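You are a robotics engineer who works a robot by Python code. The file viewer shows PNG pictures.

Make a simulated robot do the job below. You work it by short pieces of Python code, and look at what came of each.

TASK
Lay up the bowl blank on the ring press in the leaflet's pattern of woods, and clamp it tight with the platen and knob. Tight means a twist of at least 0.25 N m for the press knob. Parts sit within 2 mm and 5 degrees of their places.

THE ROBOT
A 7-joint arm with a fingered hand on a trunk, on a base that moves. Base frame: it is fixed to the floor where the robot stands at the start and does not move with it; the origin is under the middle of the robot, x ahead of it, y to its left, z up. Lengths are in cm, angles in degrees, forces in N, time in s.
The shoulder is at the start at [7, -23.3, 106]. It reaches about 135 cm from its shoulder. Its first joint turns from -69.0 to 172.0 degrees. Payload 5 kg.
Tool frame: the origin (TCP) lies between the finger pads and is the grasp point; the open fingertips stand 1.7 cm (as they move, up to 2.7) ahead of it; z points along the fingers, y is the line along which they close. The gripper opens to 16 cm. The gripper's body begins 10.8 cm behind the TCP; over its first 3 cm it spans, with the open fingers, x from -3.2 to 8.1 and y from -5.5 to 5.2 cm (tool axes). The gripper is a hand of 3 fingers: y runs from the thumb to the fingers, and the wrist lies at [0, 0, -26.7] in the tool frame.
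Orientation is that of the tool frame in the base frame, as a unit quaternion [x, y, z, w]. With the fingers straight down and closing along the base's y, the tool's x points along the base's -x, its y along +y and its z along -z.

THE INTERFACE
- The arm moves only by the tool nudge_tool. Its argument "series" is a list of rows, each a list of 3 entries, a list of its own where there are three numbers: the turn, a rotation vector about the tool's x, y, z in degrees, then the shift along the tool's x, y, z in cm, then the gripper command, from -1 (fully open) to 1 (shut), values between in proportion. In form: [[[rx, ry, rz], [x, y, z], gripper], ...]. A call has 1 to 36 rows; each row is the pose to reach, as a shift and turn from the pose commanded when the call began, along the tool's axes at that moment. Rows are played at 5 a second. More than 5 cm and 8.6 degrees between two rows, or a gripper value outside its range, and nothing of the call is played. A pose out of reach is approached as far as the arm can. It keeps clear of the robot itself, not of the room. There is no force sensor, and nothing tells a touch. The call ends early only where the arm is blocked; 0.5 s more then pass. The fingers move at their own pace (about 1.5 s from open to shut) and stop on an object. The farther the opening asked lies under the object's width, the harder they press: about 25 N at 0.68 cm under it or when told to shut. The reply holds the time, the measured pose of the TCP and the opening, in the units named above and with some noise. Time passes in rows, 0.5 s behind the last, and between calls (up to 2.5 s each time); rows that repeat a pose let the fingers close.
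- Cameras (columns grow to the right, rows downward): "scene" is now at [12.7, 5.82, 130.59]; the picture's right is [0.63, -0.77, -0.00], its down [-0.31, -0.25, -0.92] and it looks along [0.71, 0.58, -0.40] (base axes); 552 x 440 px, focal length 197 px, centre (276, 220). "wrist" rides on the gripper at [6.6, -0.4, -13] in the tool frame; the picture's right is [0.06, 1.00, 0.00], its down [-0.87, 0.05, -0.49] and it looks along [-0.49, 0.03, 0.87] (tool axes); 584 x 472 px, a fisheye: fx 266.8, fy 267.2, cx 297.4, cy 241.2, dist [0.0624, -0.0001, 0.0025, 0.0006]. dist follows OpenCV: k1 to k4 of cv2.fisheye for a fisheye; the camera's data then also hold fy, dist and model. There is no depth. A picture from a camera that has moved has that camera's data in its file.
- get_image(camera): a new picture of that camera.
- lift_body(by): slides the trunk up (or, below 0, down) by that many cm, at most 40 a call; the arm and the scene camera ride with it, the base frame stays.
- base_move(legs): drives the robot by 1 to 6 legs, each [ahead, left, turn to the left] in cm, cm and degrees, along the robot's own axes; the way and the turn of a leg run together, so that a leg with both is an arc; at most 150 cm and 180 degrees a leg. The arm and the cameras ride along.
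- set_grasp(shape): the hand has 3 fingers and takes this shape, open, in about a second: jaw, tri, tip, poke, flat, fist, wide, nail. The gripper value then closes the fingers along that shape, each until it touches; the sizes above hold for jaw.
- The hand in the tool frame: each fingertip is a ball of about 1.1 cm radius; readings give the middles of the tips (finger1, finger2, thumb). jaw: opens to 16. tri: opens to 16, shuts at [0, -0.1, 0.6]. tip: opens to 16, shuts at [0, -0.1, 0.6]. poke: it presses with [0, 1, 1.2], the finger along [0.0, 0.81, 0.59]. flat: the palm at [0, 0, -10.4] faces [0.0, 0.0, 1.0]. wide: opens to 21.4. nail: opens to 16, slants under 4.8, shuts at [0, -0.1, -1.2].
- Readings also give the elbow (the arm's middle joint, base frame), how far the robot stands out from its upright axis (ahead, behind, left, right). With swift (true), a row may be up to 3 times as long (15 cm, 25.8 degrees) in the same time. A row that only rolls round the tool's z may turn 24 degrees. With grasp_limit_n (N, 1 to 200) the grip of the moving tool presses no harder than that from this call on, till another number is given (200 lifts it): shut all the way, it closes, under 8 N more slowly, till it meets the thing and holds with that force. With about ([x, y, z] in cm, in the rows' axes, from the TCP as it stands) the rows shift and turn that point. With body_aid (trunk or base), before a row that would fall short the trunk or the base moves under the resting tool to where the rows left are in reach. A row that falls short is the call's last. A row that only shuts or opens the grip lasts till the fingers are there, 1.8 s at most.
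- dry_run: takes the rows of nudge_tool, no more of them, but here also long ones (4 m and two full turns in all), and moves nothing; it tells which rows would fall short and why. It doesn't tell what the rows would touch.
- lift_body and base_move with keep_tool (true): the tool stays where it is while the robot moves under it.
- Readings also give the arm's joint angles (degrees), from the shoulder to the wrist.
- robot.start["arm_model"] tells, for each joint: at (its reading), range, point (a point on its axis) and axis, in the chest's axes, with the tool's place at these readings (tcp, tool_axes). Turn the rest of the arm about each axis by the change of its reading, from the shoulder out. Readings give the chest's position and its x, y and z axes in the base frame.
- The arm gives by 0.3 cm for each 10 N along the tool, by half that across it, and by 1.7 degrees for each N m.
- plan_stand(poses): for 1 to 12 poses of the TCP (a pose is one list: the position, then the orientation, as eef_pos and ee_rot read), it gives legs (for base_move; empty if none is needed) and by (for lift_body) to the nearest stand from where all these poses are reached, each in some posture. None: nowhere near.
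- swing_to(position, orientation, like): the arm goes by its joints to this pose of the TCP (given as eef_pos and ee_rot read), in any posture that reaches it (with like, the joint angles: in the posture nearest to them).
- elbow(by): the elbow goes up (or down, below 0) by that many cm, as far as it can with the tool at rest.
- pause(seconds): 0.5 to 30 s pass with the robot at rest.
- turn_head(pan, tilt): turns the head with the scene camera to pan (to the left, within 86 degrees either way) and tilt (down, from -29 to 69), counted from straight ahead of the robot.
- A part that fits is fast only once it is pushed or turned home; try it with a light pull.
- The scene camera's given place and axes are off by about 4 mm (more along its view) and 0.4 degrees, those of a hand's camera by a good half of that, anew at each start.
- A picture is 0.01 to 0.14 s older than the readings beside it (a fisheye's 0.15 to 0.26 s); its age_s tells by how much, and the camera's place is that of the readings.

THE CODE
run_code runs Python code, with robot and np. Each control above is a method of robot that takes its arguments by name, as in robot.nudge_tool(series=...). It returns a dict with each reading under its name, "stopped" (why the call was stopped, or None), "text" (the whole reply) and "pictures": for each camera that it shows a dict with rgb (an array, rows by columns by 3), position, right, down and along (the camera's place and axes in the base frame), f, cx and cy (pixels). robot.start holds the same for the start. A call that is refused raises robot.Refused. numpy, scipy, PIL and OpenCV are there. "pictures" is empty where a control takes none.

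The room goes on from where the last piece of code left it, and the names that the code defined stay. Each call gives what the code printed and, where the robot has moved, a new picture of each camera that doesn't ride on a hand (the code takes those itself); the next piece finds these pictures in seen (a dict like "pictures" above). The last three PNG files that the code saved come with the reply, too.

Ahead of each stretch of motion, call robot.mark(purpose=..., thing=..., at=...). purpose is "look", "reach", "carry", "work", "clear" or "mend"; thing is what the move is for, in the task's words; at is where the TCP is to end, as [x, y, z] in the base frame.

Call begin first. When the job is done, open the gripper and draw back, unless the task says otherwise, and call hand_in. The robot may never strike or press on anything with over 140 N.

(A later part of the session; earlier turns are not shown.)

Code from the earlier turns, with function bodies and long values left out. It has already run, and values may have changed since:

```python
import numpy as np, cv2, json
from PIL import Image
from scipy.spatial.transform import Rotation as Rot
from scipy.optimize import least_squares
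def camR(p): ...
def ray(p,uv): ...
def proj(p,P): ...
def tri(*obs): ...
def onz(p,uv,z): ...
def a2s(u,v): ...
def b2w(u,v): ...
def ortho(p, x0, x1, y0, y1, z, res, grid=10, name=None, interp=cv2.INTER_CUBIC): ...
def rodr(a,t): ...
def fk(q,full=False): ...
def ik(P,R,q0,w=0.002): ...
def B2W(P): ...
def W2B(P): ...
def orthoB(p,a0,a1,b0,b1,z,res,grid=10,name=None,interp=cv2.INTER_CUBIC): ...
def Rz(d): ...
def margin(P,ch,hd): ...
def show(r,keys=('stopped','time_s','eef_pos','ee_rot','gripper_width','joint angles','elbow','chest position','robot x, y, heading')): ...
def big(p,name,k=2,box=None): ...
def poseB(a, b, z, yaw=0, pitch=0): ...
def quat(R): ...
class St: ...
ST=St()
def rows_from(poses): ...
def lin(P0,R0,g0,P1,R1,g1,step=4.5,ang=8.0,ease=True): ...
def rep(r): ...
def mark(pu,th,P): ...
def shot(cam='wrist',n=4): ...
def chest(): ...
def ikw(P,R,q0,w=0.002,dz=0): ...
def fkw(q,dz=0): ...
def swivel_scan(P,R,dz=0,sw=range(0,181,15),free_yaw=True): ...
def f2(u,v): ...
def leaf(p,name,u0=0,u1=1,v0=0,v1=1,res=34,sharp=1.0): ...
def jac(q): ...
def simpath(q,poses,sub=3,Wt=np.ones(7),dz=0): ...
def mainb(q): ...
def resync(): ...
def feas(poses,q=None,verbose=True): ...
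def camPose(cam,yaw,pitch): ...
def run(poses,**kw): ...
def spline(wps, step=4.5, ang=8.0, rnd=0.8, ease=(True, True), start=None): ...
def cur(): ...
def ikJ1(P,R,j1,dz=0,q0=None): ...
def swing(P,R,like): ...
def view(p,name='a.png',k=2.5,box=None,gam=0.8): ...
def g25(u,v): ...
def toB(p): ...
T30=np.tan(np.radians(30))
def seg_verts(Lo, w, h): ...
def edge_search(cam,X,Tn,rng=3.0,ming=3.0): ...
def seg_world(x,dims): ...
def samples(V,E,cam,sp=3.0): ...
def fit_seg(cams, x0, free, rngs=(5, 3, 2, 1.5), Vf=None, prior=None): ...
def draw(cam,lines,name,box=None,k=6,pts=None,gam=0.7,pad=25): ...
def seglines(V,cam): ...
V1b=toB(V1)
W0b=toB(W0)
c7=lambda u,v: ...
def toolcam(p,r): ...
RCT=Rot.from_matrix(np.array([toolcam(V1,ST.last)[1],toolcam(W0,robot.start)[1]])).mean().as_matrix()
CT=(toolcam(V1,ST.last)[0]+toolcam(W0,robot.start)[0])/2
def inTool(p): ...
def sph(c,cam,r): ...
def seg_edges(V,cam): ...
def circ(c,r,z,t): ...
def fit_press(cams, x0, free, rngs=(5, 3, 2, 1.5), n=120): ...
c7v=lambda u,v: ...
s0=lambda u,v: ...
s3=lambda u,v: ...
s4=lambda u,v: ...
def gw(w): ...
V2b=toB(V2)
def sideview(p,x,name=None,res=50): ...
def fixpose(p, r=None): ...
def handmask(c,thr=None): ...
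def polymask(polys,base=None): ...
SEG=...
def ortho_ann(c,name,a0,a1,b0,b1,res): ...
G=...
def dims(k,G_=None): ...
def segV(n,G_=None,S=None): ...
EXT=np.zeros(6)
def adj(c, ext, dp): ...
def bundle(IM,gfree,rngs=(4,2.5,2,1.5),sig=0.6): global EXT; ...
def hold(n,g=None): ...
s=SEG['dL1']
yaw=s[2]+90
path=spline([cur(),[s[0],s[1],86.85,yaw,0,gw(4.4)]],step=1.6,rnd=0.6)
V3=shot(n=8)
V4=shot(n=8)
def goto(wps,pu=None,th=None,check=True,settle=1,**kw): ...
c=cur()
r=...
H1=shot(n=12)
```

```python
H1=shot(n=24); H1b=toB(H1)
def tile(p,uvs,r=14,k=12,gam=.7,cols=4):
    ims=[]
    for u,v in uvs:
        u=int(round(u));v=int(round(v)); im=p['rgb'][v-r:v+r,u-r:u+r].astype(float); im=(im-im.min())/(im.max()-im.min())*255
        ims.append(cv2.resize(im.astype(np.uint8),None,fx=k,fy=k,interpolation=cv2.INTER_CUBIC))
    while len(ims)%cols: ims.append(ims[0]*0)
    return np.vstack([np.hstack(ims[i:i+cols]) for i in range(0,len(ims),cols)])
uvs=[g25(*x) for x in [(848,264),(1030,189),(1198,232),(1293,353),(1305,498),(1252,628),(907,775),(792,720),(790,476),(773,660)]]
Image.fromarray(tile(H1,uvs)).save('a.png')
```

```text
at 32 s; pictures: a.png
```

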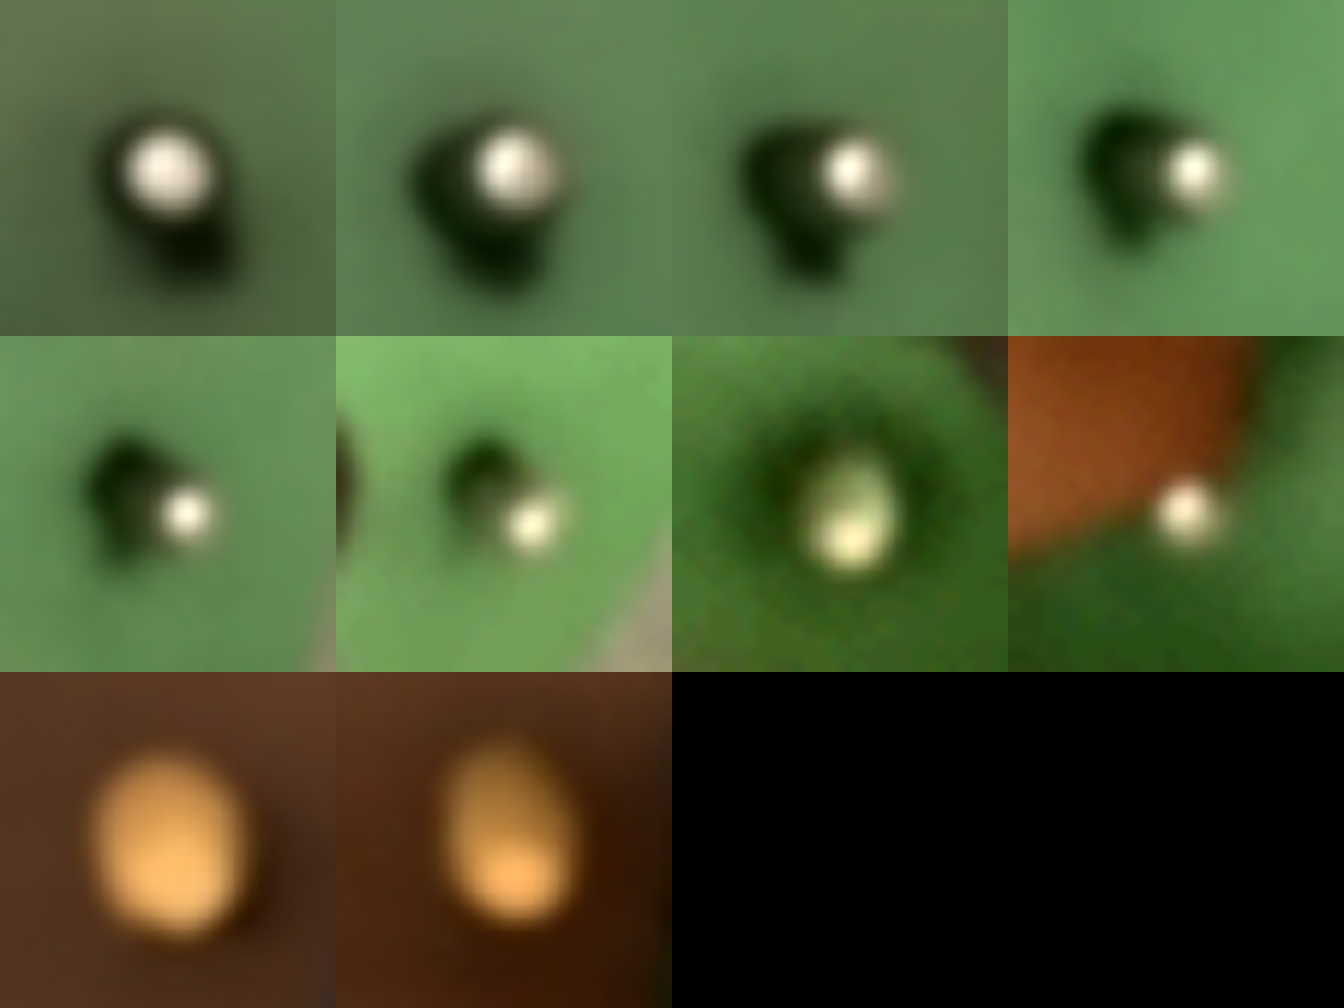

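```python
from scipy.spatial import ConvexHull
G.update(pr=9.1,pth=14.8,ph=0.7,ds1=2.13,du1=-0.55,ds2=1.75,du2=-0.85,dh=0.7,dr=0.3)
def dowel_local(k,side,ang,lev,G_):
    r=np.where(lev==2,G_['dr']-0.1,G_['dr']); z=np.choose(lev,[0,G_['dh']-0.15,G_['dh']])+G_['h%d'%k]
    return np.c_[G_['du%d'%k]+r*np.cos(ang),side*G_['ds%d'%k]+r*np.sin(ang),z]
class Obj:
    pass
def seg_obs(c,k,Rm,t,rg,dow=True,occ=None):
    # returns a function G -> local points, and the measured edge points
    V=seg_verts(*dims(k))@Rm.T+t; I,J,tt=samples(V,seg_edges(V,c),c); X=V[I]*(1-tt)+V[J]*tt
    m,nr,ok,g=edge_search(c,X,V[J]-V[I],rg)
    A=np.zeros(0);Sd=np.zeros(0);Lv=np.zeros(0,int); M=[m];N=[nr];Wt=[np.minimum(1,g/10)]; OK=[ok]; XX=[X]
    if k<3:
        for side in (-1,1):
            ang=np.tile(np.linspace(0,2*np.pi,16,endpoint=False),3); lev=np.repeat([0,1,2],16)
            Xd=dowel_local(k,side,ang,lev,G)@Rm.T+t; uv=proj(c,Xd); hull=ConvexHull(uv); hv=hull.vertices
            # edge samples hidden by, or too near, the dowel
            dist=(proj(c,X)@hull.equations[:,:2].T+hull.equations[:,2]).max(1); ok&=dist>3.5
            if dow and np.ptp(uv,axis=0).min()>6.5:
                m2,n2,o2,g2=edge_search(c,Xd[hv],np.c_[-np.sin(ang[hv]),np.cos(ang[hv]),0*ang[hv]]@Rm.T,min(rg,2.5))
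                A=np.r_[A,ang[hv]];Sd=np.r_[Sd,np.full(len(hv),side)];Lv=np.r_[Lv,lev[hv]]; M.append(m2);N.append(n2);Wt.append(np.minimum(1,g2/10)*.8);OK.append(o2); XX.append(Xd[hv])
    OK=np.concatenate(OK); XX=np.vstack(XX)
    if occ is not None: OK&=~occ(XX)
    def loc(G_):
        V=seg_verts(*dims(k,G_)); L=V[I]*(1-tt)+V[J]*tt
        if len(A): L=np.vstack([L,dowel_local(k,Sd,A,Lv,G_)])
        return L[OK]
    return loc,np.vstack(M)[OK],np.vstack(N)[OK],np.concatenate(Wt)[OK]
def pinpts(i,G_): 
    a=np.radians(G_['pth']+30*np.asarray(i)); return np.c_[G_['pa']+G_['pr']*np.cos(a),G_['pb']+G_['pr']*np.sin(a),np.full(len(a),G_['pz']+G_['ph'])]
def pin_obs(c,rg,occ=None,idx=range(12)):
    out=[]; f=c['fl']; sc=cv2.GaussianBlur(f[...,0]+f[...,2]-0.9*f[...,1],(0,0),0.8)
    for i in idx:
        X=pinpts([i],G); uv=proj(c,X)[0]; u,v=np.round(uv).astype(int)
        if not(10<u<573 and 10<v<461) or c['mask'][v-2:v+3,u-2:u+3].any() or (occ is not None and occ(X)[0]): continue
        R_=int(rg+1); w=sc[v-R_:v+R_+1,u-R_:u+R_+1]; dv,du=np.unravel_index(w.argmax(),w.shape)
        if dv in(0,2*R_) or du in (0,2*R_): continue
        u+=du-R_; v+=dv-R_; w=sc[v-6:v+7,u-6:u+7]; bg=np.median(np.r_[w[0],w[-1],w[:,0],w[:,-1]]); pk=w[6,6]
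        if pk-bg<7: continue
        ww=np.clip(w-(bg+0.4*(pk-bg)),0,0.35*(pk-bg)); n_,lab=cv2.connectedComponents((ww>0).astype(np.uint8)); ww*=lab==lab[6,6]
        yy,xx=np.mgrid[-6:7,-6:7]; out.append((i,u+(ww*xx).sum()/ww.sum(),v+(ww*yy).sum()/ww.sum()))
    out=np.array(out).reshape(-1,3); return out[:,0],out[:,1:]
TT=np.linspace(0,2*np.pi,160,endpoint=False); TTn=np.c_[-np.sin(TT),np.cos(TT),0*TT]
def press_obs(c,rg,occ=None):
    out=[]; cc=(G['pa'],G['pb'])
    for zk in ('pz','zt'):
        X=circ(cc,G['pR'],G[zk],TT); facing=((c['position'][:2]-X[:,:2])*np.c_[np.cos(TT),np.sin(TT)]).sum(1)
        m,nr,ok,g=edge_search(c,X,TTn,rg,1.5)
        wd=np.abs(np.einsum('ij,ij->i',proj(c,circ(cc,G['pR'],G['pz'],TT))-proj(c,circ(cc,G['pR'],G['zt'],TT)),nr))
        ok&=((facing>0)&(wd>5))|((facing<0)&(zk=='pz'))
        if occ is not None: ok&=~occ(X)
        out.append(((lambda G_,zk=zk,t=TT[ok]: circ((G_['pa'],G_['pb']),G_['pR'],G_[zk],t)),m[ok],nr[ok],np.minimum(1,g[ok]/6)*.7))
    return out
def bundle(IM,gfree,rngs=(3,2,1.5),sig=0.6,pins=True):
    global EXT
    names=sorted({n for c,ns in IM for n in ns if n not in('press','pins')}); nG=len(gfree)
    for c,_ in IM: c.setdefault('dp',np.zeros(6))
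    for rg in rngs:
        obs=[]
        for k,(c0,ns) in enumerate(IM):
            c=adj(c0,EXT,c0['dp'])
            for n in ns:
                if n=='press': obs+=[(k,None)+o for o in press_obs(c,rg)]
                elif n=='pins':
                    i,m=pin_obs(c,rg+1)
                    for d in ([1.,0],[0,1.]): obs.append((k,None,(lambda G_,i=i:pinpts(i,G_)),m,np.tile(d,(len(i),1)),np.full(len(i),1.5)))
                else: s=SEG[n]; obs.append((k,n)+seg_obs(c,s[3],Rz(s[2]),np.array([s[0],s[1],G['zt']]),rg))
        x0=np.r_[[G[k] for k in gfree],EXT,np.ravel([SEG[n][:3] for n in names]),np.ravel([c['dp'] for c,_ in IM])]
        def unpack(x):
            G_=dict(G); G_.update(zip(gfree,x[:nG])); ext=x[nG:nG+6]; o=nG+6
            S={n:[*x[o+3*i:o+3*i+3],SEG[n][3]] for i,n in enumerate(names)}; dp=x[o+3*len(names):].reshape(-1,6); return G_,ext,S,dp
        def f(x):
            G_,ext,S,dp=unpack(x); cs=[adj(c,ext,dp[k]) for k,(c,_) in enumerate(IM)]; r=[]
            for k,n,loc,m,nr,w in obs:
                X=loc(G_)
                if n: s=S[n]; X=X@Rz(s[2]).T+[s[0],s[1],G_['zt']]
                r.append(((proj(cs[k],X)-m)*nr).sum(1)*w)
            r=np.concatenate(r); s_=0.3*rg; r=np.sign(r)*np.sqrt(np.log1p((r/s_)**2))*s_/sig
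            return np.r_[r,ext[:3]/0.2,ext[3:]/0.23,(dp[:,:3]/0.07).ravel(),(dp[:,3:]/0.1).ravel()]
        rr=least_squares(f,x0,max_nfev=6); G_,EXT,S,dp=unpack(rr.x); G.update(G_); SEG.update(S)
        for k,(c,_) in enumerate(IM): c['dp']=dp[k].copy()
    sd=np.sqrt(np.diag(np.linalg.pinv(rr.jac.T@rr.jac)))
    print('rms',np.sqrt(np.mean(rr.fun**2))*sig); print({k:'%.2f±%.2f'%(G[k],s_) for k,s_ in zip(gfree,sd)}); print('ext',EXT,sd[nG:nG+6]); print(dp)
HANDG=[[(215,1030),(280,650),(320,600),(430,590),(505,550),(530,525),(650,505),(690,530),(690,590),(640,640),(630,690),(470,750),(505,1075)],[(965,1070),(985,810),(885,700),(810,650),(815,585),(822,480),(860,455),(1030,485),(1220,590),(1345,1040)]]
MG=polymask(HANDG)
V3b=toB(V3); V3b['mask']=polymask([[(210,1030),(240,640),(380,590),(460,530),(600,500),(650,550),(595,630),(595,680),(440,750),(510,1070)],[(970,1070),(1010,810),(910,720),(835,630),(850,500),(900,460),(1070,490),(1250,620),(1350,1040)]])
H1b['mask']=polymask(HANDG+[[(690,275),(845,375),(805,715),(680,762)]])
c=adj(H1b,EXT,np.zeros(6)); i,m=pin_obs(c,6); print(i,m-proj(c,pinpts(i,G)))
IM=[(W0b,['press','dL1','dL2','rS1','rS2','cS1','cS2','cL2','cL3']),(V1b,['press','pins','dL1','dL2','rS1','cS1','cS2','rS2']),(V2b,['press','pins','dL1','rS1','rS2']),(V3b,['dL1','rS1','cL3','press']),(H1b,['press','pins','cS2','cL3'])]
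bundle(IM,['zt','h1','h3','w1','w3','L1','L3','pa','pb','pz','pR','pr','pth','ph','ds1','du1','dh','dr'],rngs=(5,3,2,1.5))
c=adj(H1b,EXT,H1b['dp']); i,m=pin_obs(c,3); print(i,m-proj(c,pinpts(i,G)))
draw(c,[circ((G['pa'],G['pb']),G['pR'],G['pz'],TT)]+seglines(segV('cS2'),c),'a.png',box=(50,10,570,400),k=3,pts=proj(c,pinpts(np.arange(12),G)));
```

```text
[0. 1. 2. 3. 4. 8.] [[2.61 2.18]
 [2.93 1.55]
 [2.21 0.86]
 [1.37 0.6 ]
 [0.53 1.17]
 [0.99 2.63]]
rms 0.2450473430108855
{'zt': '85.14±0.21', 'h1': '1.59±0.02', 'h3': '1.66±0.01', 'w1': '3.06±0.01', 'w3': '3.20±0.01', 'L1': '11.55±0.04', 'L3': '8.41±0.02', 'pa': '106.76±0.13', 'pb': '-63.56±0.12', 'pz': '87.77±0.21', 'pR': '11.55±0.03', 'pr': '9.07±0.03', 'pth': '14.79±0.17', 'ph': '0.88±0.02', 'ds1': '2.16±0.01', 'du1': '-0.63±0.01', 'dh': '0.88±0.04', 'dr': '0.22±0.01'}
ext [-0.09  0.08 -0.    0.07 -0.05  0.  ] [0.11 0.11 0.2  0.07 0.08 0.13]
[[ 0.01 -0.03  0.07 -0.04 -0.13  0.01]
 [ 0.    0.01 -0.05  0.02  0.01  0.06]
 [-0.03  0.01 -0.03  0.04  0.07  0.04]
 [ 0.02  0.02  0.14  0.02 -0.1  -0.11]
 [-0.01 -0.01 -0.14  0.11  0.14  0.01]]
[ 0.  1.  2.  3.  4.  8. 11.] [[ 0.    0.01]
 [ 0.12 -0.11]
 [-0.54 -0.26]
 [-0.85 -0.18]
 [-0.8   0.12]
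 [-0.06 -0.37]
 [ 0.01  0.02]]
at 32 s; pictures: a.png
```

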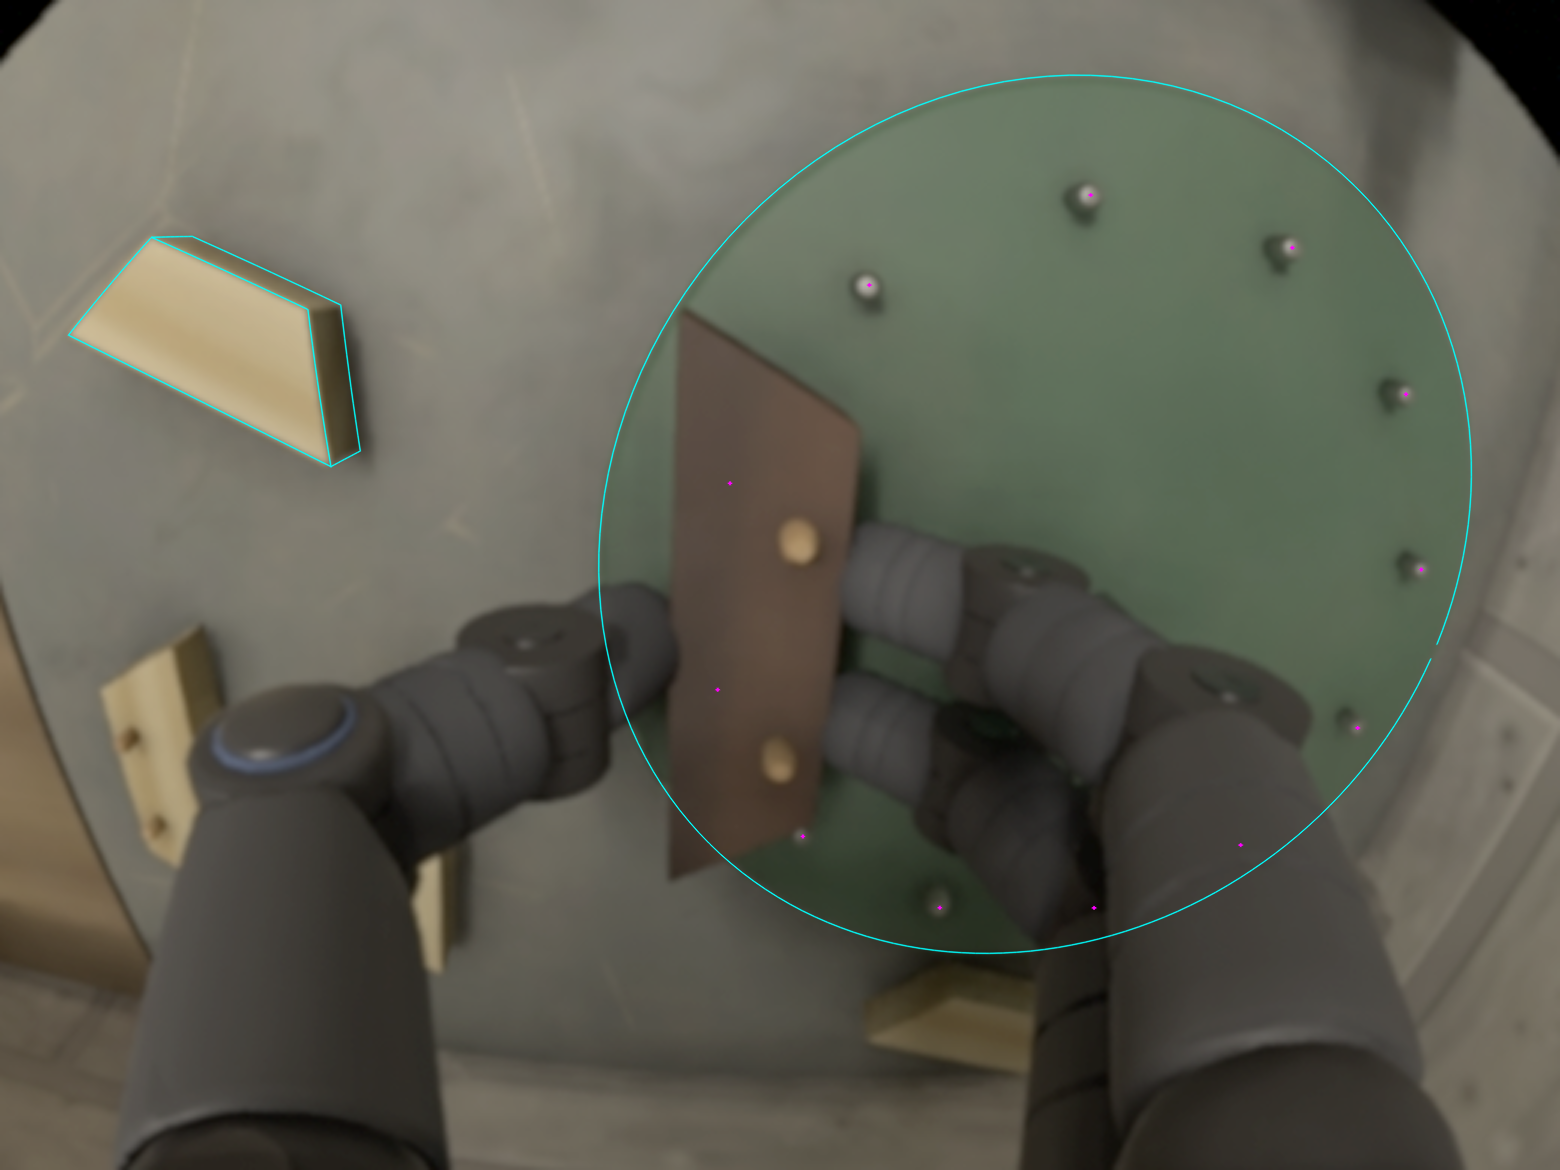

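```python
def rv(v): return Rot.from_rotvec(np.radians(v)).as_matrix()
def fit6(c,k,Rm,t,rngs=(6,3,2,1.5),gfree=(),sig_t=(1,1,1),sig_r=(3,3,5),occ=None,sig=0.6):
    R0=Rm.copy(); t0=np.array(t,float); x=np.r_[np.zeros(6),[G[g] for g in gfree]]
    for rg in rngs:
        loc,m,nr,w=seg_obs(c,k,R0@rv(x[3:6]),t0+x[:3],rg,occ=occ)
        def f(y):
            G_=dict(G); G_.update(zip(gfree,y[6:]))
            r=((proj(c,loc(G_)@(R0@rv(y[3:6])).T+t0+y[:3])-m)*nr).sum(1)*w; s_=0.3*rg
            return np.r_[np.sign(r)*np.sqrt(np.log1p((r/s_)**2))*s_/sig,y[:3]/sig_t,y[3:6]/sig_r]
        rr=least_squares(f,x); x=rr.x; G.update(zip(gfree,x[6:]))
    sd=np.sqrt(np.diag(np.linalg.pinv(rr.jac.T@rr.jac)))
    return R0@rv(x[3:6]),t0+x[:3],dict(rms=np.sqrt(np.mean(rr.fun**2))*sig,sd=sd,m=m,x=x)
def seg_lines(c,k,Rm,t):
    V=seg_verts(*dims(k))@Rm.T+t; L=seglines(V,c)
    if k<3:
        for side in (-1,1):
            ang=np.tile(np.linspace(0,2*np.pi,16,endpoint=False),3); lev=np.repeat([0,1,2],16)
            Xd=dowel_local(k,side,ang,lev,G)@Rm.T+t; hv=ConvexHull(proj(c,Xd)).vertices; L.append(Xd[np.r_[hv,hv[0]]])
    return L
def ypr(Rm):
    yaw=np.degrees(np.arctan2(Rm[1,0],Rm[0,0])); return np.r_[np.degrees(Rot.from_matrix(Rz(-yaw)@Rm).as_rotvec())[:2],yaw]
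G['dr']=0.3
cH=adj(H1b,EXT,H1b['dp']); cH['mask']=MG
Rm,t,inf=fit6(cH,1,Rz(180),[98.45,-63.6,89.7],gfree=('dr','dh')); print(t,ypr(Rm),inf['rms'],inf['sd'],G['dr'],G['dh'])
i1=draw(cH,seg_lines(cH,1,Rm,t),None,pts=inf['m'],k=5,box=(240,95,360,320))
V4b=toB(V4); c4=adj(V4b,EXT,np.zeros(6)); c4['mask']=MG
Rm4,t4,inf=fit6(c4,1,Rz(-128.6),[85.2,-45.9,85.14]); print(t4,ypr(Rm4),inf['rms'])
i2=draw(c4,seg_lines(c4,1,Rm4,t4),None,pts=inf['m'],k=5,box=(240,95,360,320))
c3=adj(V3b,EXT,V3b['dp']); Rm3,t3,inf=fit6(c3,1,Rz(-128.6),[85.2,-45.9,85.14]); print(t3,ypr(Rm3),inf['rms'])
i3=draw(c3,seg_lines(c3,1,Rm3,t3),None,pts=inf['m'],k=5,box=(240,95,360,320))
Image.fromarray(np.hstack([i1,i2,i3])).save('a.png')
def tool_of(c):
    Rc=camR(c)@rv(EXT[3:]).T; Rt=Rc@RCT.T; return c['position']-Rt@(CT+EXT[:3]),Rt
for c,tt_ in ((cH,t),(c4,t4),(c3,t3)):
    Pt,Rt=tool_of(c); print(Pt,Rt.T@(tt_-Pt))
```

```text
[ 98.67 -63.52  89.64] [   0.85    1.91 -179.51] 0.22992350362723254 [0.02 0.01 0.03 0.34 0.74 0.08 0.01 0.06] 0.2459143874593546 0.8859780781469544
[ 85.28 -45.82  85.17] [   0.01    0.64 -128.3 ] 0.20475179357758694
[ 85.11 -45.88  85.11] [   0.02    0.46 -128.67] 0.22089782910637448
[ 98.41 -63.59  91.36] [0.06 0.26 1.72]
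[ 85.3  -45.97  86.88] [0.1  0.11 1.7 ]
[ 85.27 -45.91  87.02] [ 0.14 -0.08  1.9 ]
at 32 s; pictures: a.png
```

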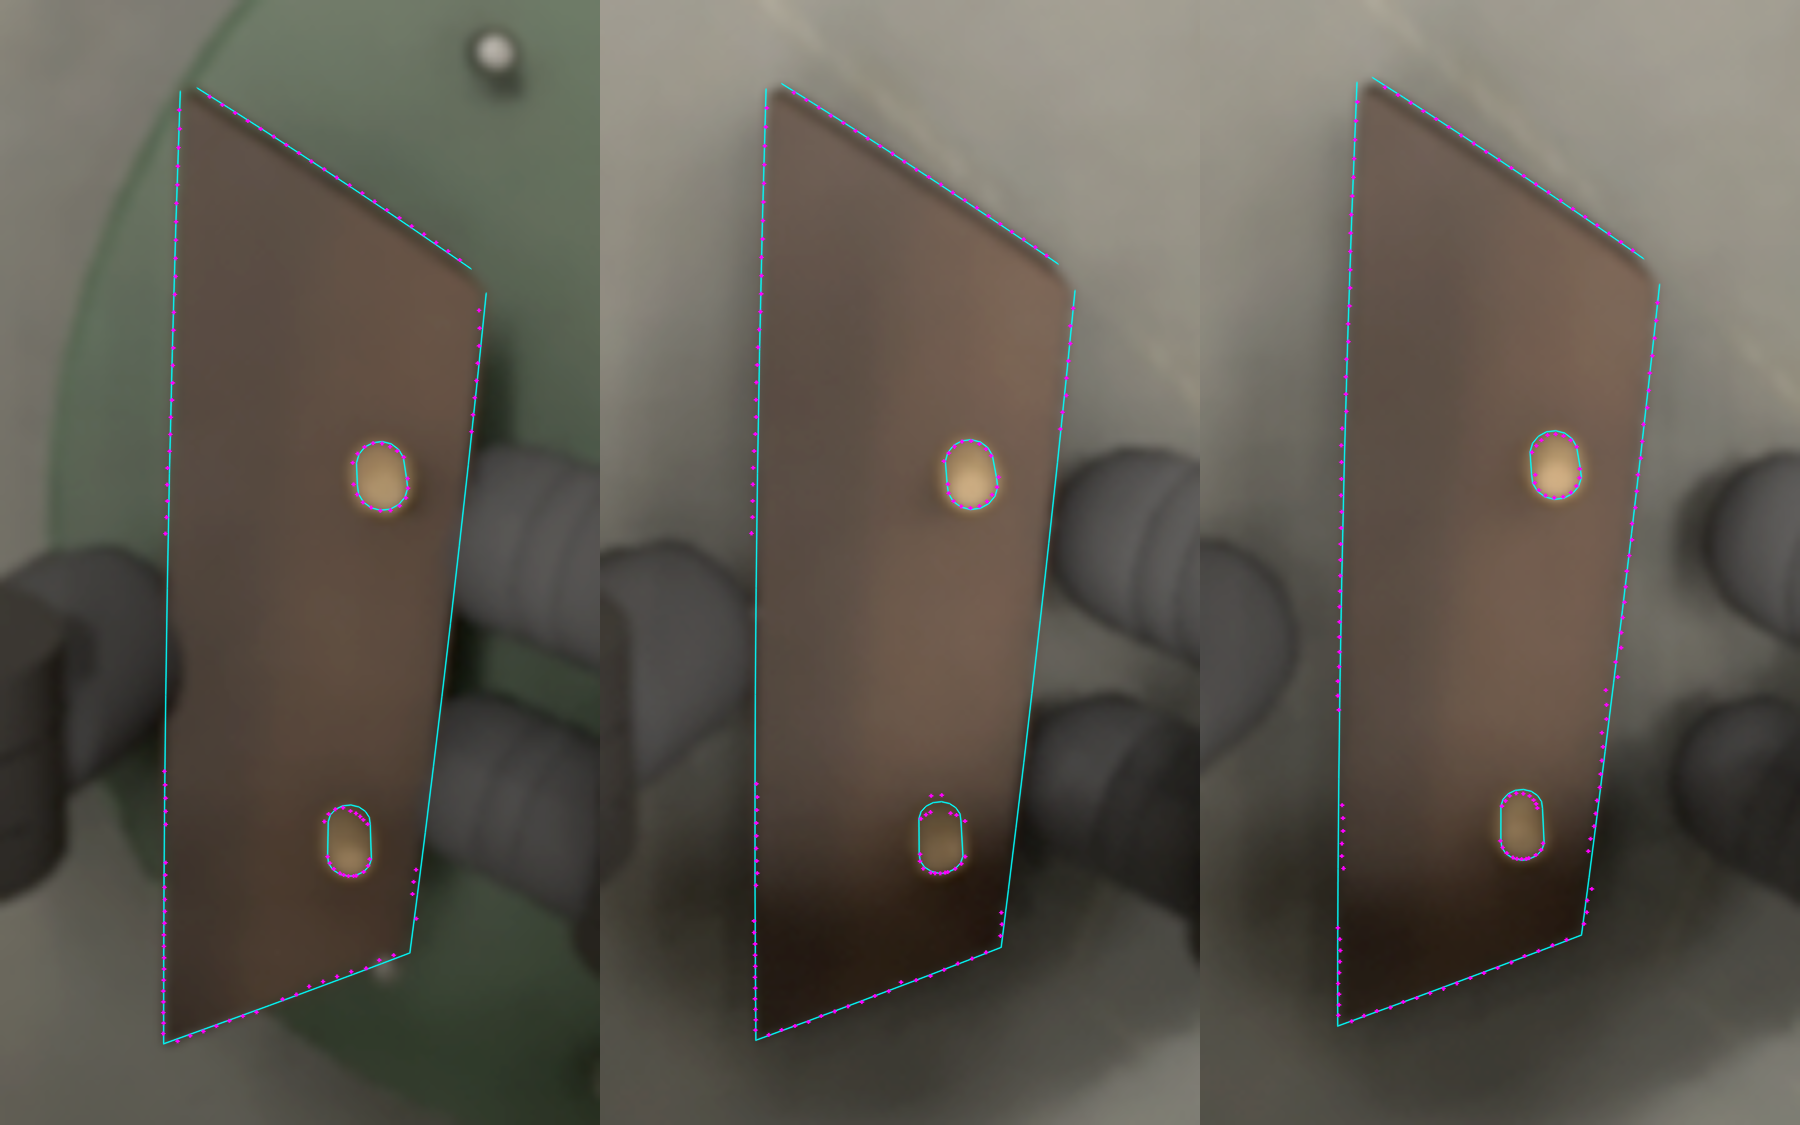

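```python
G.update(dr=0.25,dh=0.88,ap1=8.73,ap2=7.6,ap3=5.8)
PLACED={}   # name -> (ring, R, t)
def slot(k,phi):
    ph=phi+G['pth']-15; z=G['pz']+sum(G['h%d'%j] for j in range(1,k))
    return Rz(ph),np.array([G['pa']+G['ap%d'%k]*np.cos(np.radians(ph)),G['pb']+G['ap%d'%k]*np.sin(np.radians(ph)),z])
def prism_planes(k,Rm,t,dil):
    Lo,w,h=dims(k); c30=np.cos(np.radians(30)); dm=(Lo/2-w/2*T30)*c30
    N=np.array([[1,0,0],[-1,0,0],[-.5,c30,0],[-.5,-c30,0],[0,0,1],[0,0,-1.]]); D=np.array([w/2,w/2,dm,dm,h,0])+np.array([dil]*4+[0.1,0.1])
    N=N@Rm.T; return N,D+N@t
def occluder(c,blockers,dil=0.35,rod=True):
    o=c['position']; PL=[prism_planes(k,Rm,t,dil) for k,Rm,t in blockers]
    def occ(X):
        d=X-o; hit=np.zeros(len(X),bool)
        for N,D in PL:
            den=d@N.T; num=D-N@o; tt=num/np.where(np.abs(den)<1e-9,1e-9,den)
            lo=np.where(den<0,tt,0).max(1); hi=np.minimum(np.where(den>0,tt,1).min(1),1); hit|=lo<hi
        if rod:
            q=np.array([G['pa'],G['pb']])-o[:2]; s_=np.clip((d[:,:2]@q)/(d[:,:2]**2).sum(1),0,1); P_=o+d*s_[:,None]
            hit|=(np.hypot(P_[:,0]-G['pa'],P_[:,1]-G['pb'])<0.75)&(P_[:,2]<99.2)
        return hit
    return occ
def cam_of(p,mask=None):
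    c=toB(p); c['mask']=MG if mask is None else mask; return adj(c,EXT,np.zeros(6))
def moved(c,x,piv):
    q=dict(c); Rm=rv(x[3:]); Rn=Rm@camR(c); q['position']=piv+Rm@(c['position']-piv)+x[:3]; q['right'],q['down'],q['along']=Rn[:,0],Rn[:,1],Rn[:,2]; return q
def localize(c,held=None,rngs=(6,3,2,1.5),sig=0.6,skip=()):
    x=np.zeros(6); piv=tool_of(c)[0]
    for rg in rngs:
        cc=moved(c,x,piv); allb=[v for n,v in PLACED.items()]+([held] if held else []); occ=occluder(cc,allb)
        obs=[(loc(G),m,nr,w) for loc,m,nr,w in press_obs(cc,rg,occ)]
        i,m=pin_obs(cc,rg+1,occ); npin=len(i)
        for d in ([1.,0],[0,1.]): obs.append((pinpts(i,G),m,np.tile(d,(len(i),1)),np.full(len(i),1.5)))
        for n,(k,Rm,t) in PLACED.items():
            if n in skip: continue
            loc,m,nr,w=seg_obs(cc,k,Rm,t,rg,occ=occluder(cc,[v for n2,v in PLACED.items() if n2!=n]+([held] if held else []))); obs.append((loc(G)@Rm.T+t,m,nr,w))
        X,m,nr,w=[np.concatenate([o[j] for o in obs]) for j in range(4)]
        def f(y):
            r=((proj(moved(c,y,piv),X)-m)*nr).sum(1)*w; s_=0.3*rg
            return np.r_[np.sign(r)*np.sqrt(np.log1p((r/s_)**2))*s_/sig,y[:3]/0.3,y[3:]/[0.15,0.15,0.3]]
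        rr=least_squares(f,x); x=rr.x
    sd=np.sqrt(np.diag(np.linalg.pinv(rr.jac.T@rr.jac)))
    return moved(c,x,piv),dict(x=x,sd=sd,rms=np.sqrt(np.mean(rr.fun**2))*sig,m=m,n=len(m),npin=npin)
HELD=St(); HELD.k=1
Pt,Rt=tool_of(cH); HELD.R=Rt.T@Rm; HELD.t=Rt.T@(t-Pt)
def measure(k,phi,name='a.png',n=8,p=None,mask=None):
    p=p or shot(n=n); c=cam_of(p,mask); Pt,Rt=tool_of(c)
    Rm,t,i1=fit6(c,k,Rt@HELD.R,Pt+Rt@HELD.t,sig_t=(.5,.5,.5),sig_r=(3,1.5,3)); HELD.R=Rt.T@Rm; HELD.t=Rt.T@(t-Pt)
    c2,i2=localize(c,(k,Rm,t)); Pt,Rt=tool_of(c2); Rm=Rt@HELD.R; t=Pt+Rt@HELD.t
    Rs,ts=slot(k,phi); e=ypr(Rs.T@Rm)
    print('held',HELD.t,'rms %.2f'%i1['rms'],'| cam',i2['x'],'rms %.2f n %d pins %d'%(i2['rms'],i2['n'],i2['npin']),'| tcp-cmd',Pt-W2B(ST.P))
    print('  off slot (out,along,up)',Rs.T@(t-ts),'tilt/yaw',e)
    if name:
        L=seg_lines(c2,k,Rm,t)
        draw(c2,L,name,box=(30,0,570,420),k=2,pts=np.vstack([i2['m'],i1['m']]))
    return dict(p=p,c=c2,R=Rm,t=t,d=t-ts,e=e,Pt=Pt,Rt=Rt)
def corrected(M,dz):
    # commanded pose that brings the held part over its slot, dz above its seat
    c=cur(); dy=-M['e'][2]; off=M['t']-M['Pt']; sh=off-Rz(dy)@off
    return [c[0]-M['d'][0]+sh[0],c[1]-M['d'][1]+sh[1],c[2]-M['d'][2]+dz,c[3]+dy,c[4],c[5]]
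M=measure(1,180,p=H1,name=None)
w=corrected(M,1.15); print(np.array(w))
r=goto([w],'carry','first dark segment',step=1.0,rnd=0.4,settle=2,check=False)
M=measure(1,180)
```

```text
held [0.06 0.26 1.72] rms 0.23 | cam [-0.02  0.05 -0.15  0.04  0.2  -0.15] rms 0.17 n 121 pins 7 | tcp-cmd [ 0.13  0.05 -0.14]
  off slot (out,along,up) [-0.66 -0.04  1.87] tilt/yaw [0.99 2.03 0.56]
[ 97.64 -63.63  90.78 -90.56   0.     1.  ]
t 33.3 B [ 97.68 -63.63  90.71] err [ 0.05 -0.   -0.07] rot [0.1  0.05 0.12] w 2.64 q [79.0, 100.1, -105.8, 83.4, -63.6, 4.6, 100.0] elb [ 58.33 -63.3  146.31] chz 145.79
held [0.06 0.27 1.71] rms 0.24 | cam [ 0.1   0.12  0.03  0.03  0.09 -0.1 ] rms 0.18 n 118 pins 8 | tcp-cmd [ 0.08  0.07 -0.08]
  off slot (out,along,up) [ 0.04 -0.03  1.22] tilt/yaw [0.94 2.31 0.14]
at 33 s; pictures: scene, a.png
```

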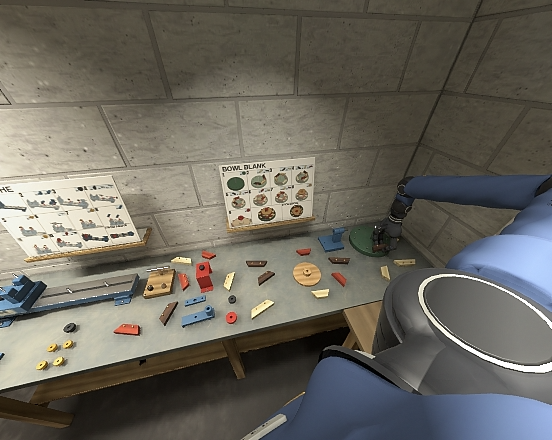

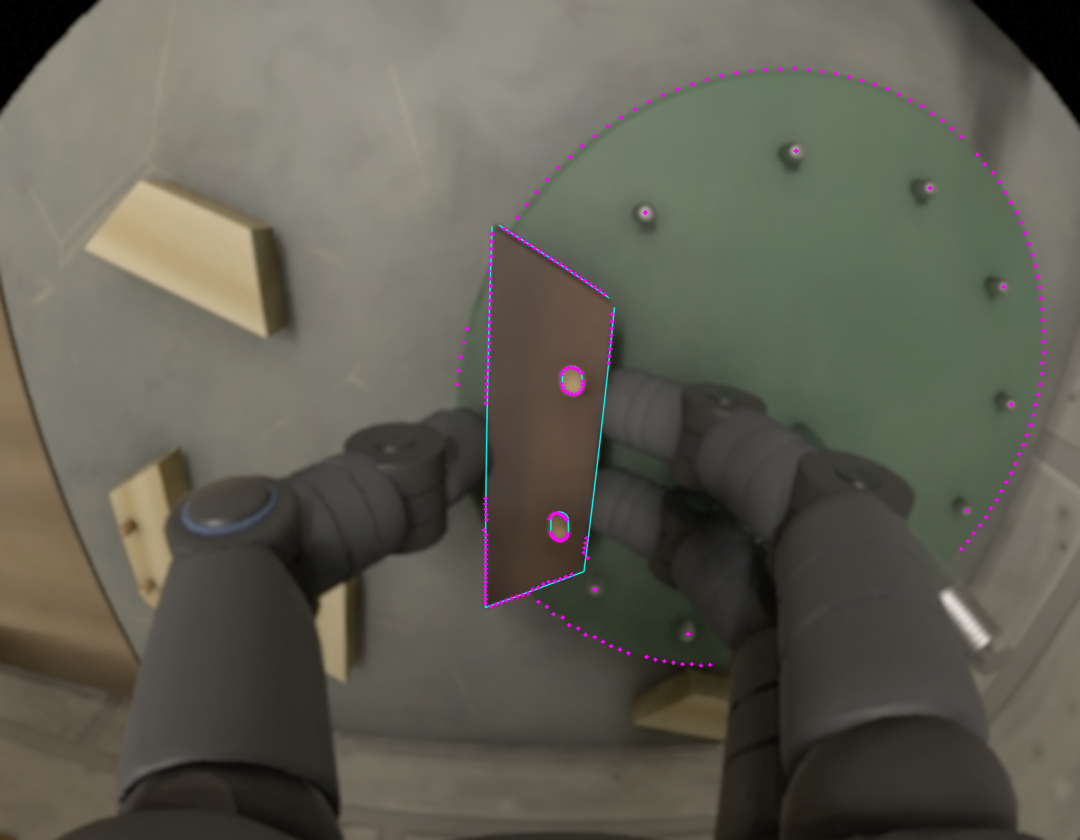

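```python
w=corrected(M,0.25)
r=goto([w],'work','first dark segment',step=0.4,rnd=0.3,settle=1,check=False)
M=measure(1,180); print(r['fingertips'])
```

```text
t 34.2 B [ 97.8  -63.8   90.41] err [ 0.13 -0.14  0.6 ] rot [-0.06 -0.15 -0.35] w 2.67 q [78.6, 99.8, -106.1, 82.9, -62.8, 4.9, 100.5] elb [ 59.03 -63.1  146.08] chz 145.77
held [0.04 0.29 1.65] rms 0.23 | cam [ 0.02 -0.07 -0.04  0.03  0.06  0.33] rms 0.15 n 121 pins 8 | tcp-cmd [0.1  0.01 0.62]
  off slot (out,along,up) [-0.04  0.07  1.01] tilt/yaw [0.84 2.95 0.08]
[[1.66, 2.42, 0.63], [-1.49, 2.37, 0.63], [-0.03, -2.18, 0.43]]
at 34 s; pictures: scene, a.png
```

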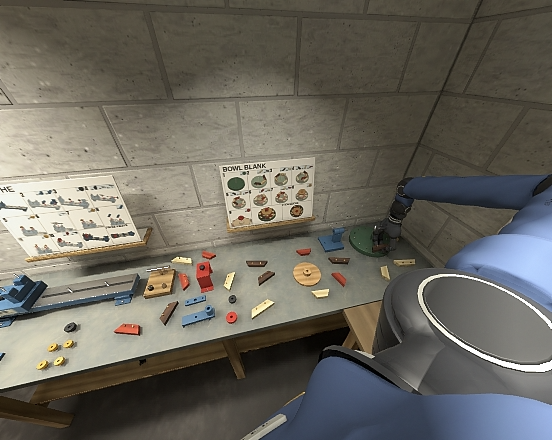

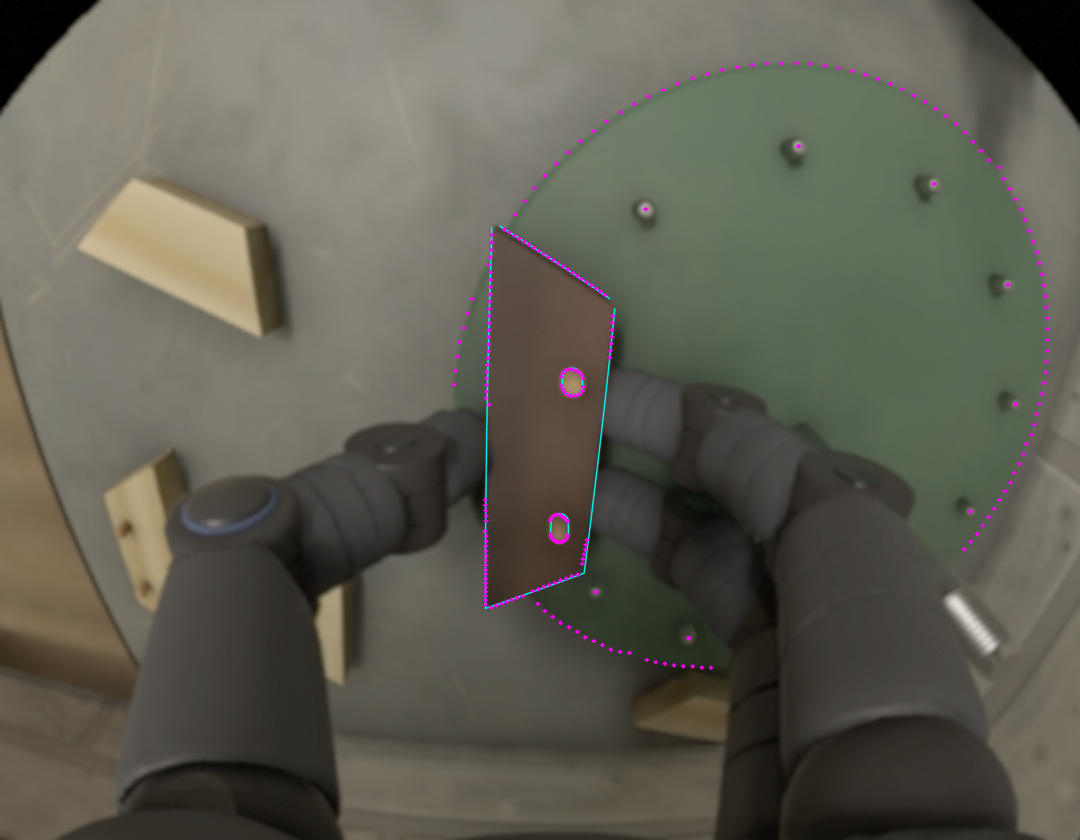

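```python
def steps(ws,pu=None,th=None,**kw):
    path=[poseB(*w[:5])+(float(w[5]),) for w in ws]
    if pu: mark(pu,th,path[-1][0])
    r=run(path,**kw); ST.yaw=ws[-1][3]; rep(r)
    if ST.bad: raise RuntimeError('short')
    return r
c=np.array(cur()); ws=[c+[da,0,dz,0,0,0] for da,dz in [(0,0.5),(0.06,0.52),(0.13,0.52),(0.2,0.5),(0.26,0.48),(0.26,0.45)]]
r=steps(ws,'mend','first dark segment'); M=measure(1,180)
```

```text
t 35.6 B [ 97.88 -63.76  90.25] err [-0.05 -0.1  -0.01] rot [ 0.1   0.05 -0.35] w 2.65 q [78.5, 99.5, -106.0, 82.8, -62.9, 4.9, 100.6] elb [ 59.06 -63.11 145.84] chz 145.73
held [0.06 0.27 1.7 ] rms 0.24 | cam [ 0.08 -0.05 -0.15  0.06  0.13 -0.09] rms 0.18 n 122 pins 8 | tcp-cmd [ 0.14 -0.01 -0.22]
  off slot (out,along,up) [-0.32  0.08  0.58] tilt/yaw [ 1.14  2.42 -0.24]
at 36 s; pictures: scene, a.png
```

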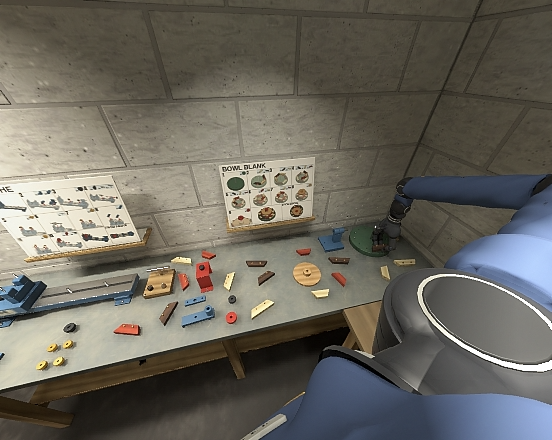

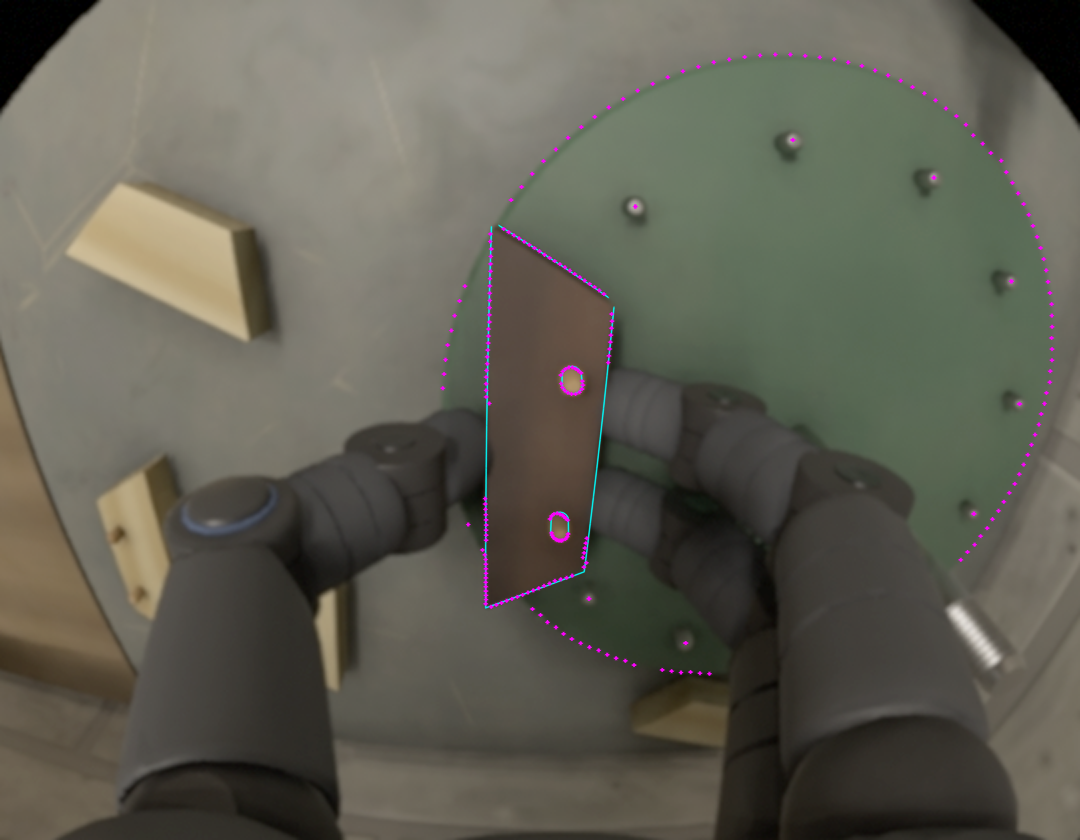

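```python
c=np.array(cur()); ws=[c+[-0.03,0.03,dz,0.1,0,0] for dz in (-0.3,-0.6,-0.85,-1.05,-1.05)]
r=steps(ws,'work','first dark segment'); M=measure(1,180); print(r['fingertips'])
```

```text
t 36.7 B [ 97.88 -63.76  89.78] err [-0.02 -0.13  0.57] rot [ 0.    0.   -0.45] w 2.62 q [78.0, 99.1, -106.5, 82.2, -61.9, 5.3, 100.7] elb [ 59.87 -62.74 146.06] chz 145.67
held [0.05 0.26 1.68] rms 0.25 | cam [-0.01  0.16 -0.11  0.05 -0.06 -0.06] rms 0.16 n 127 pins 8 | tcp-cmd [ 0.16 -0.    0.49]
  off slot (out,along,up) [-0.3   0.05  0.26] tilt/yaw [ 0.7   2.62 -0.21]
[[1.66, 2.42, 0.63], [-1.49, 2.37, 0.63], [-0.02, -2.27, 0.42]]
at 37 s; pictures: scene, a.png
```

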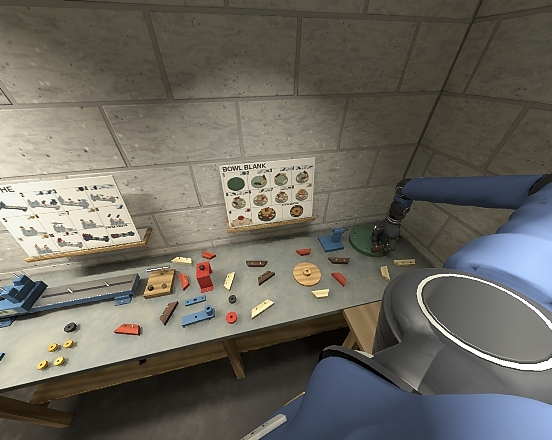

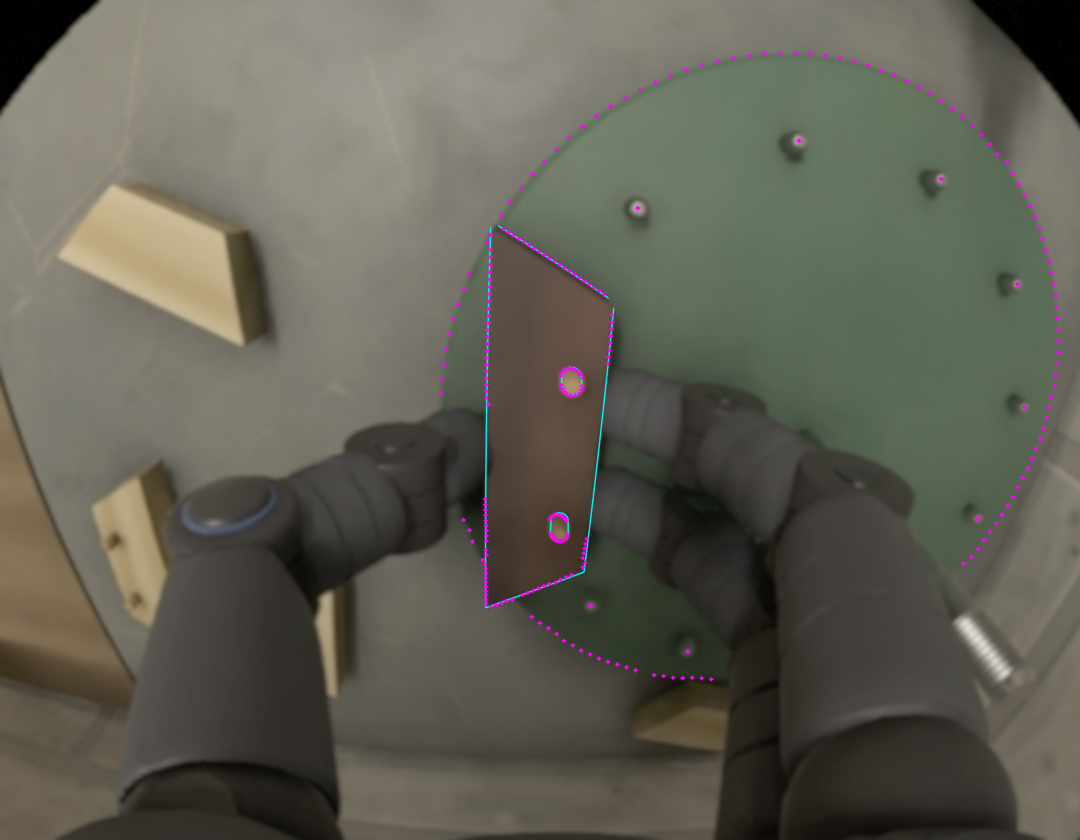

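```python
c=np.array(cur()); ws=[c+[-0.03,0.03,dz,0.1,0,0] for dz in (-0.25,-0.5,-0.5)]
r=steps(ws,'work','first dark segment'); M=measure(1,180); print(r['fingertips'])
```

```text
t 37.4 B [ 97.87 -63.75  89.76] err [-0.   -0.15  1.05] rot [ 0.15 -0.06 -0.19] w 2.68 q [77.8, 98.9, -106.6, 81.9, -61.7, 5.5, 100.3] elb [ 59.64 -63.08 145.73] chz 145.8
held [0.05 0.26 1.67] rms 0.25 | cam [-0.02 -0.05 -0.1   0.02  0.09 -0.1 ] rms 0.16 n 126 pins 8 | tcp-cmd [ 0.19 -0.03  0.99]
  off slot (out,along,up) [-0.3   0.05  0.26] tilt/yaw [ 0.72  2.53 -0.13]
[[1.66, 2.42, 0.63], [-1.49, 2.37, 0.63], [-0.02, -2.27, 0.42]]
at 37 s; pictures: scene, a.png
```

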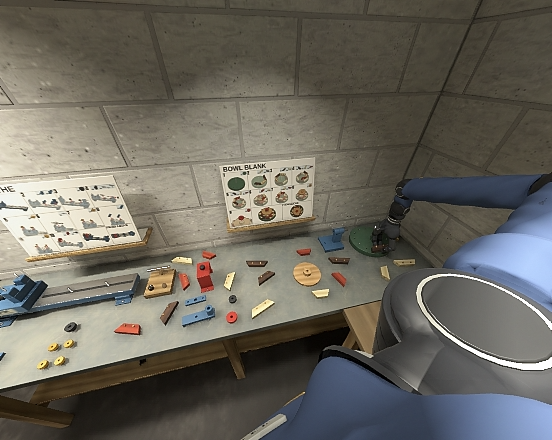

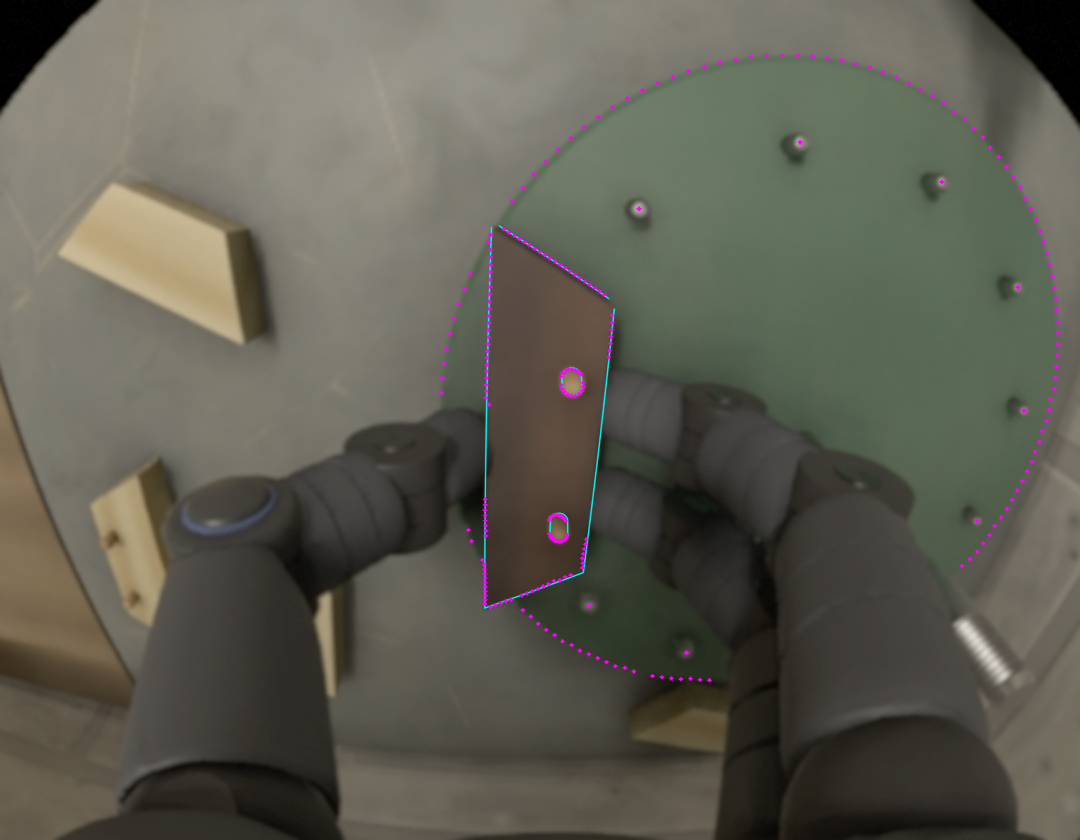

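```python
c=np.array(cur()); ws=[c+[0,0,dz,0,0,0] for dz in (0.6,1.1,1.27,1.27)]
r=steps(ws,'work','first dark segment'); M=measure(1,180); print(r['fingertips'])
```

```text
t 38.3 B [ 97.94 -63.54  89.91] err [ 0.06  0.06 -0.07] rot [ 0.06  0.15 -0.04] w 2.64 q [77.7, 99.3, -105.9, 82.7, -62.3, 5.1, 100.3] elb [ 59.54 -62.98 145.99] chz 145.81
held [0.06 0.24 1.68] rms 0.25 | cam [ 0.03 -0.04 -0.04  0.04  0.12 -0.16] rms 0.17 n 126 pins 8 | tcp-cmd [ 0.22 -0.03 -0.28]
  off slot (out,along,up) [-0.31  0.04  0.25] tilt/yaw [0.7  2.56 0.05]
[[1.66, 2.42, 0.63], [-1.49, 2.37, 0.63], [-0.02, -2.27, 0.42]]
at 38 s; pictures: scene, a.png
```

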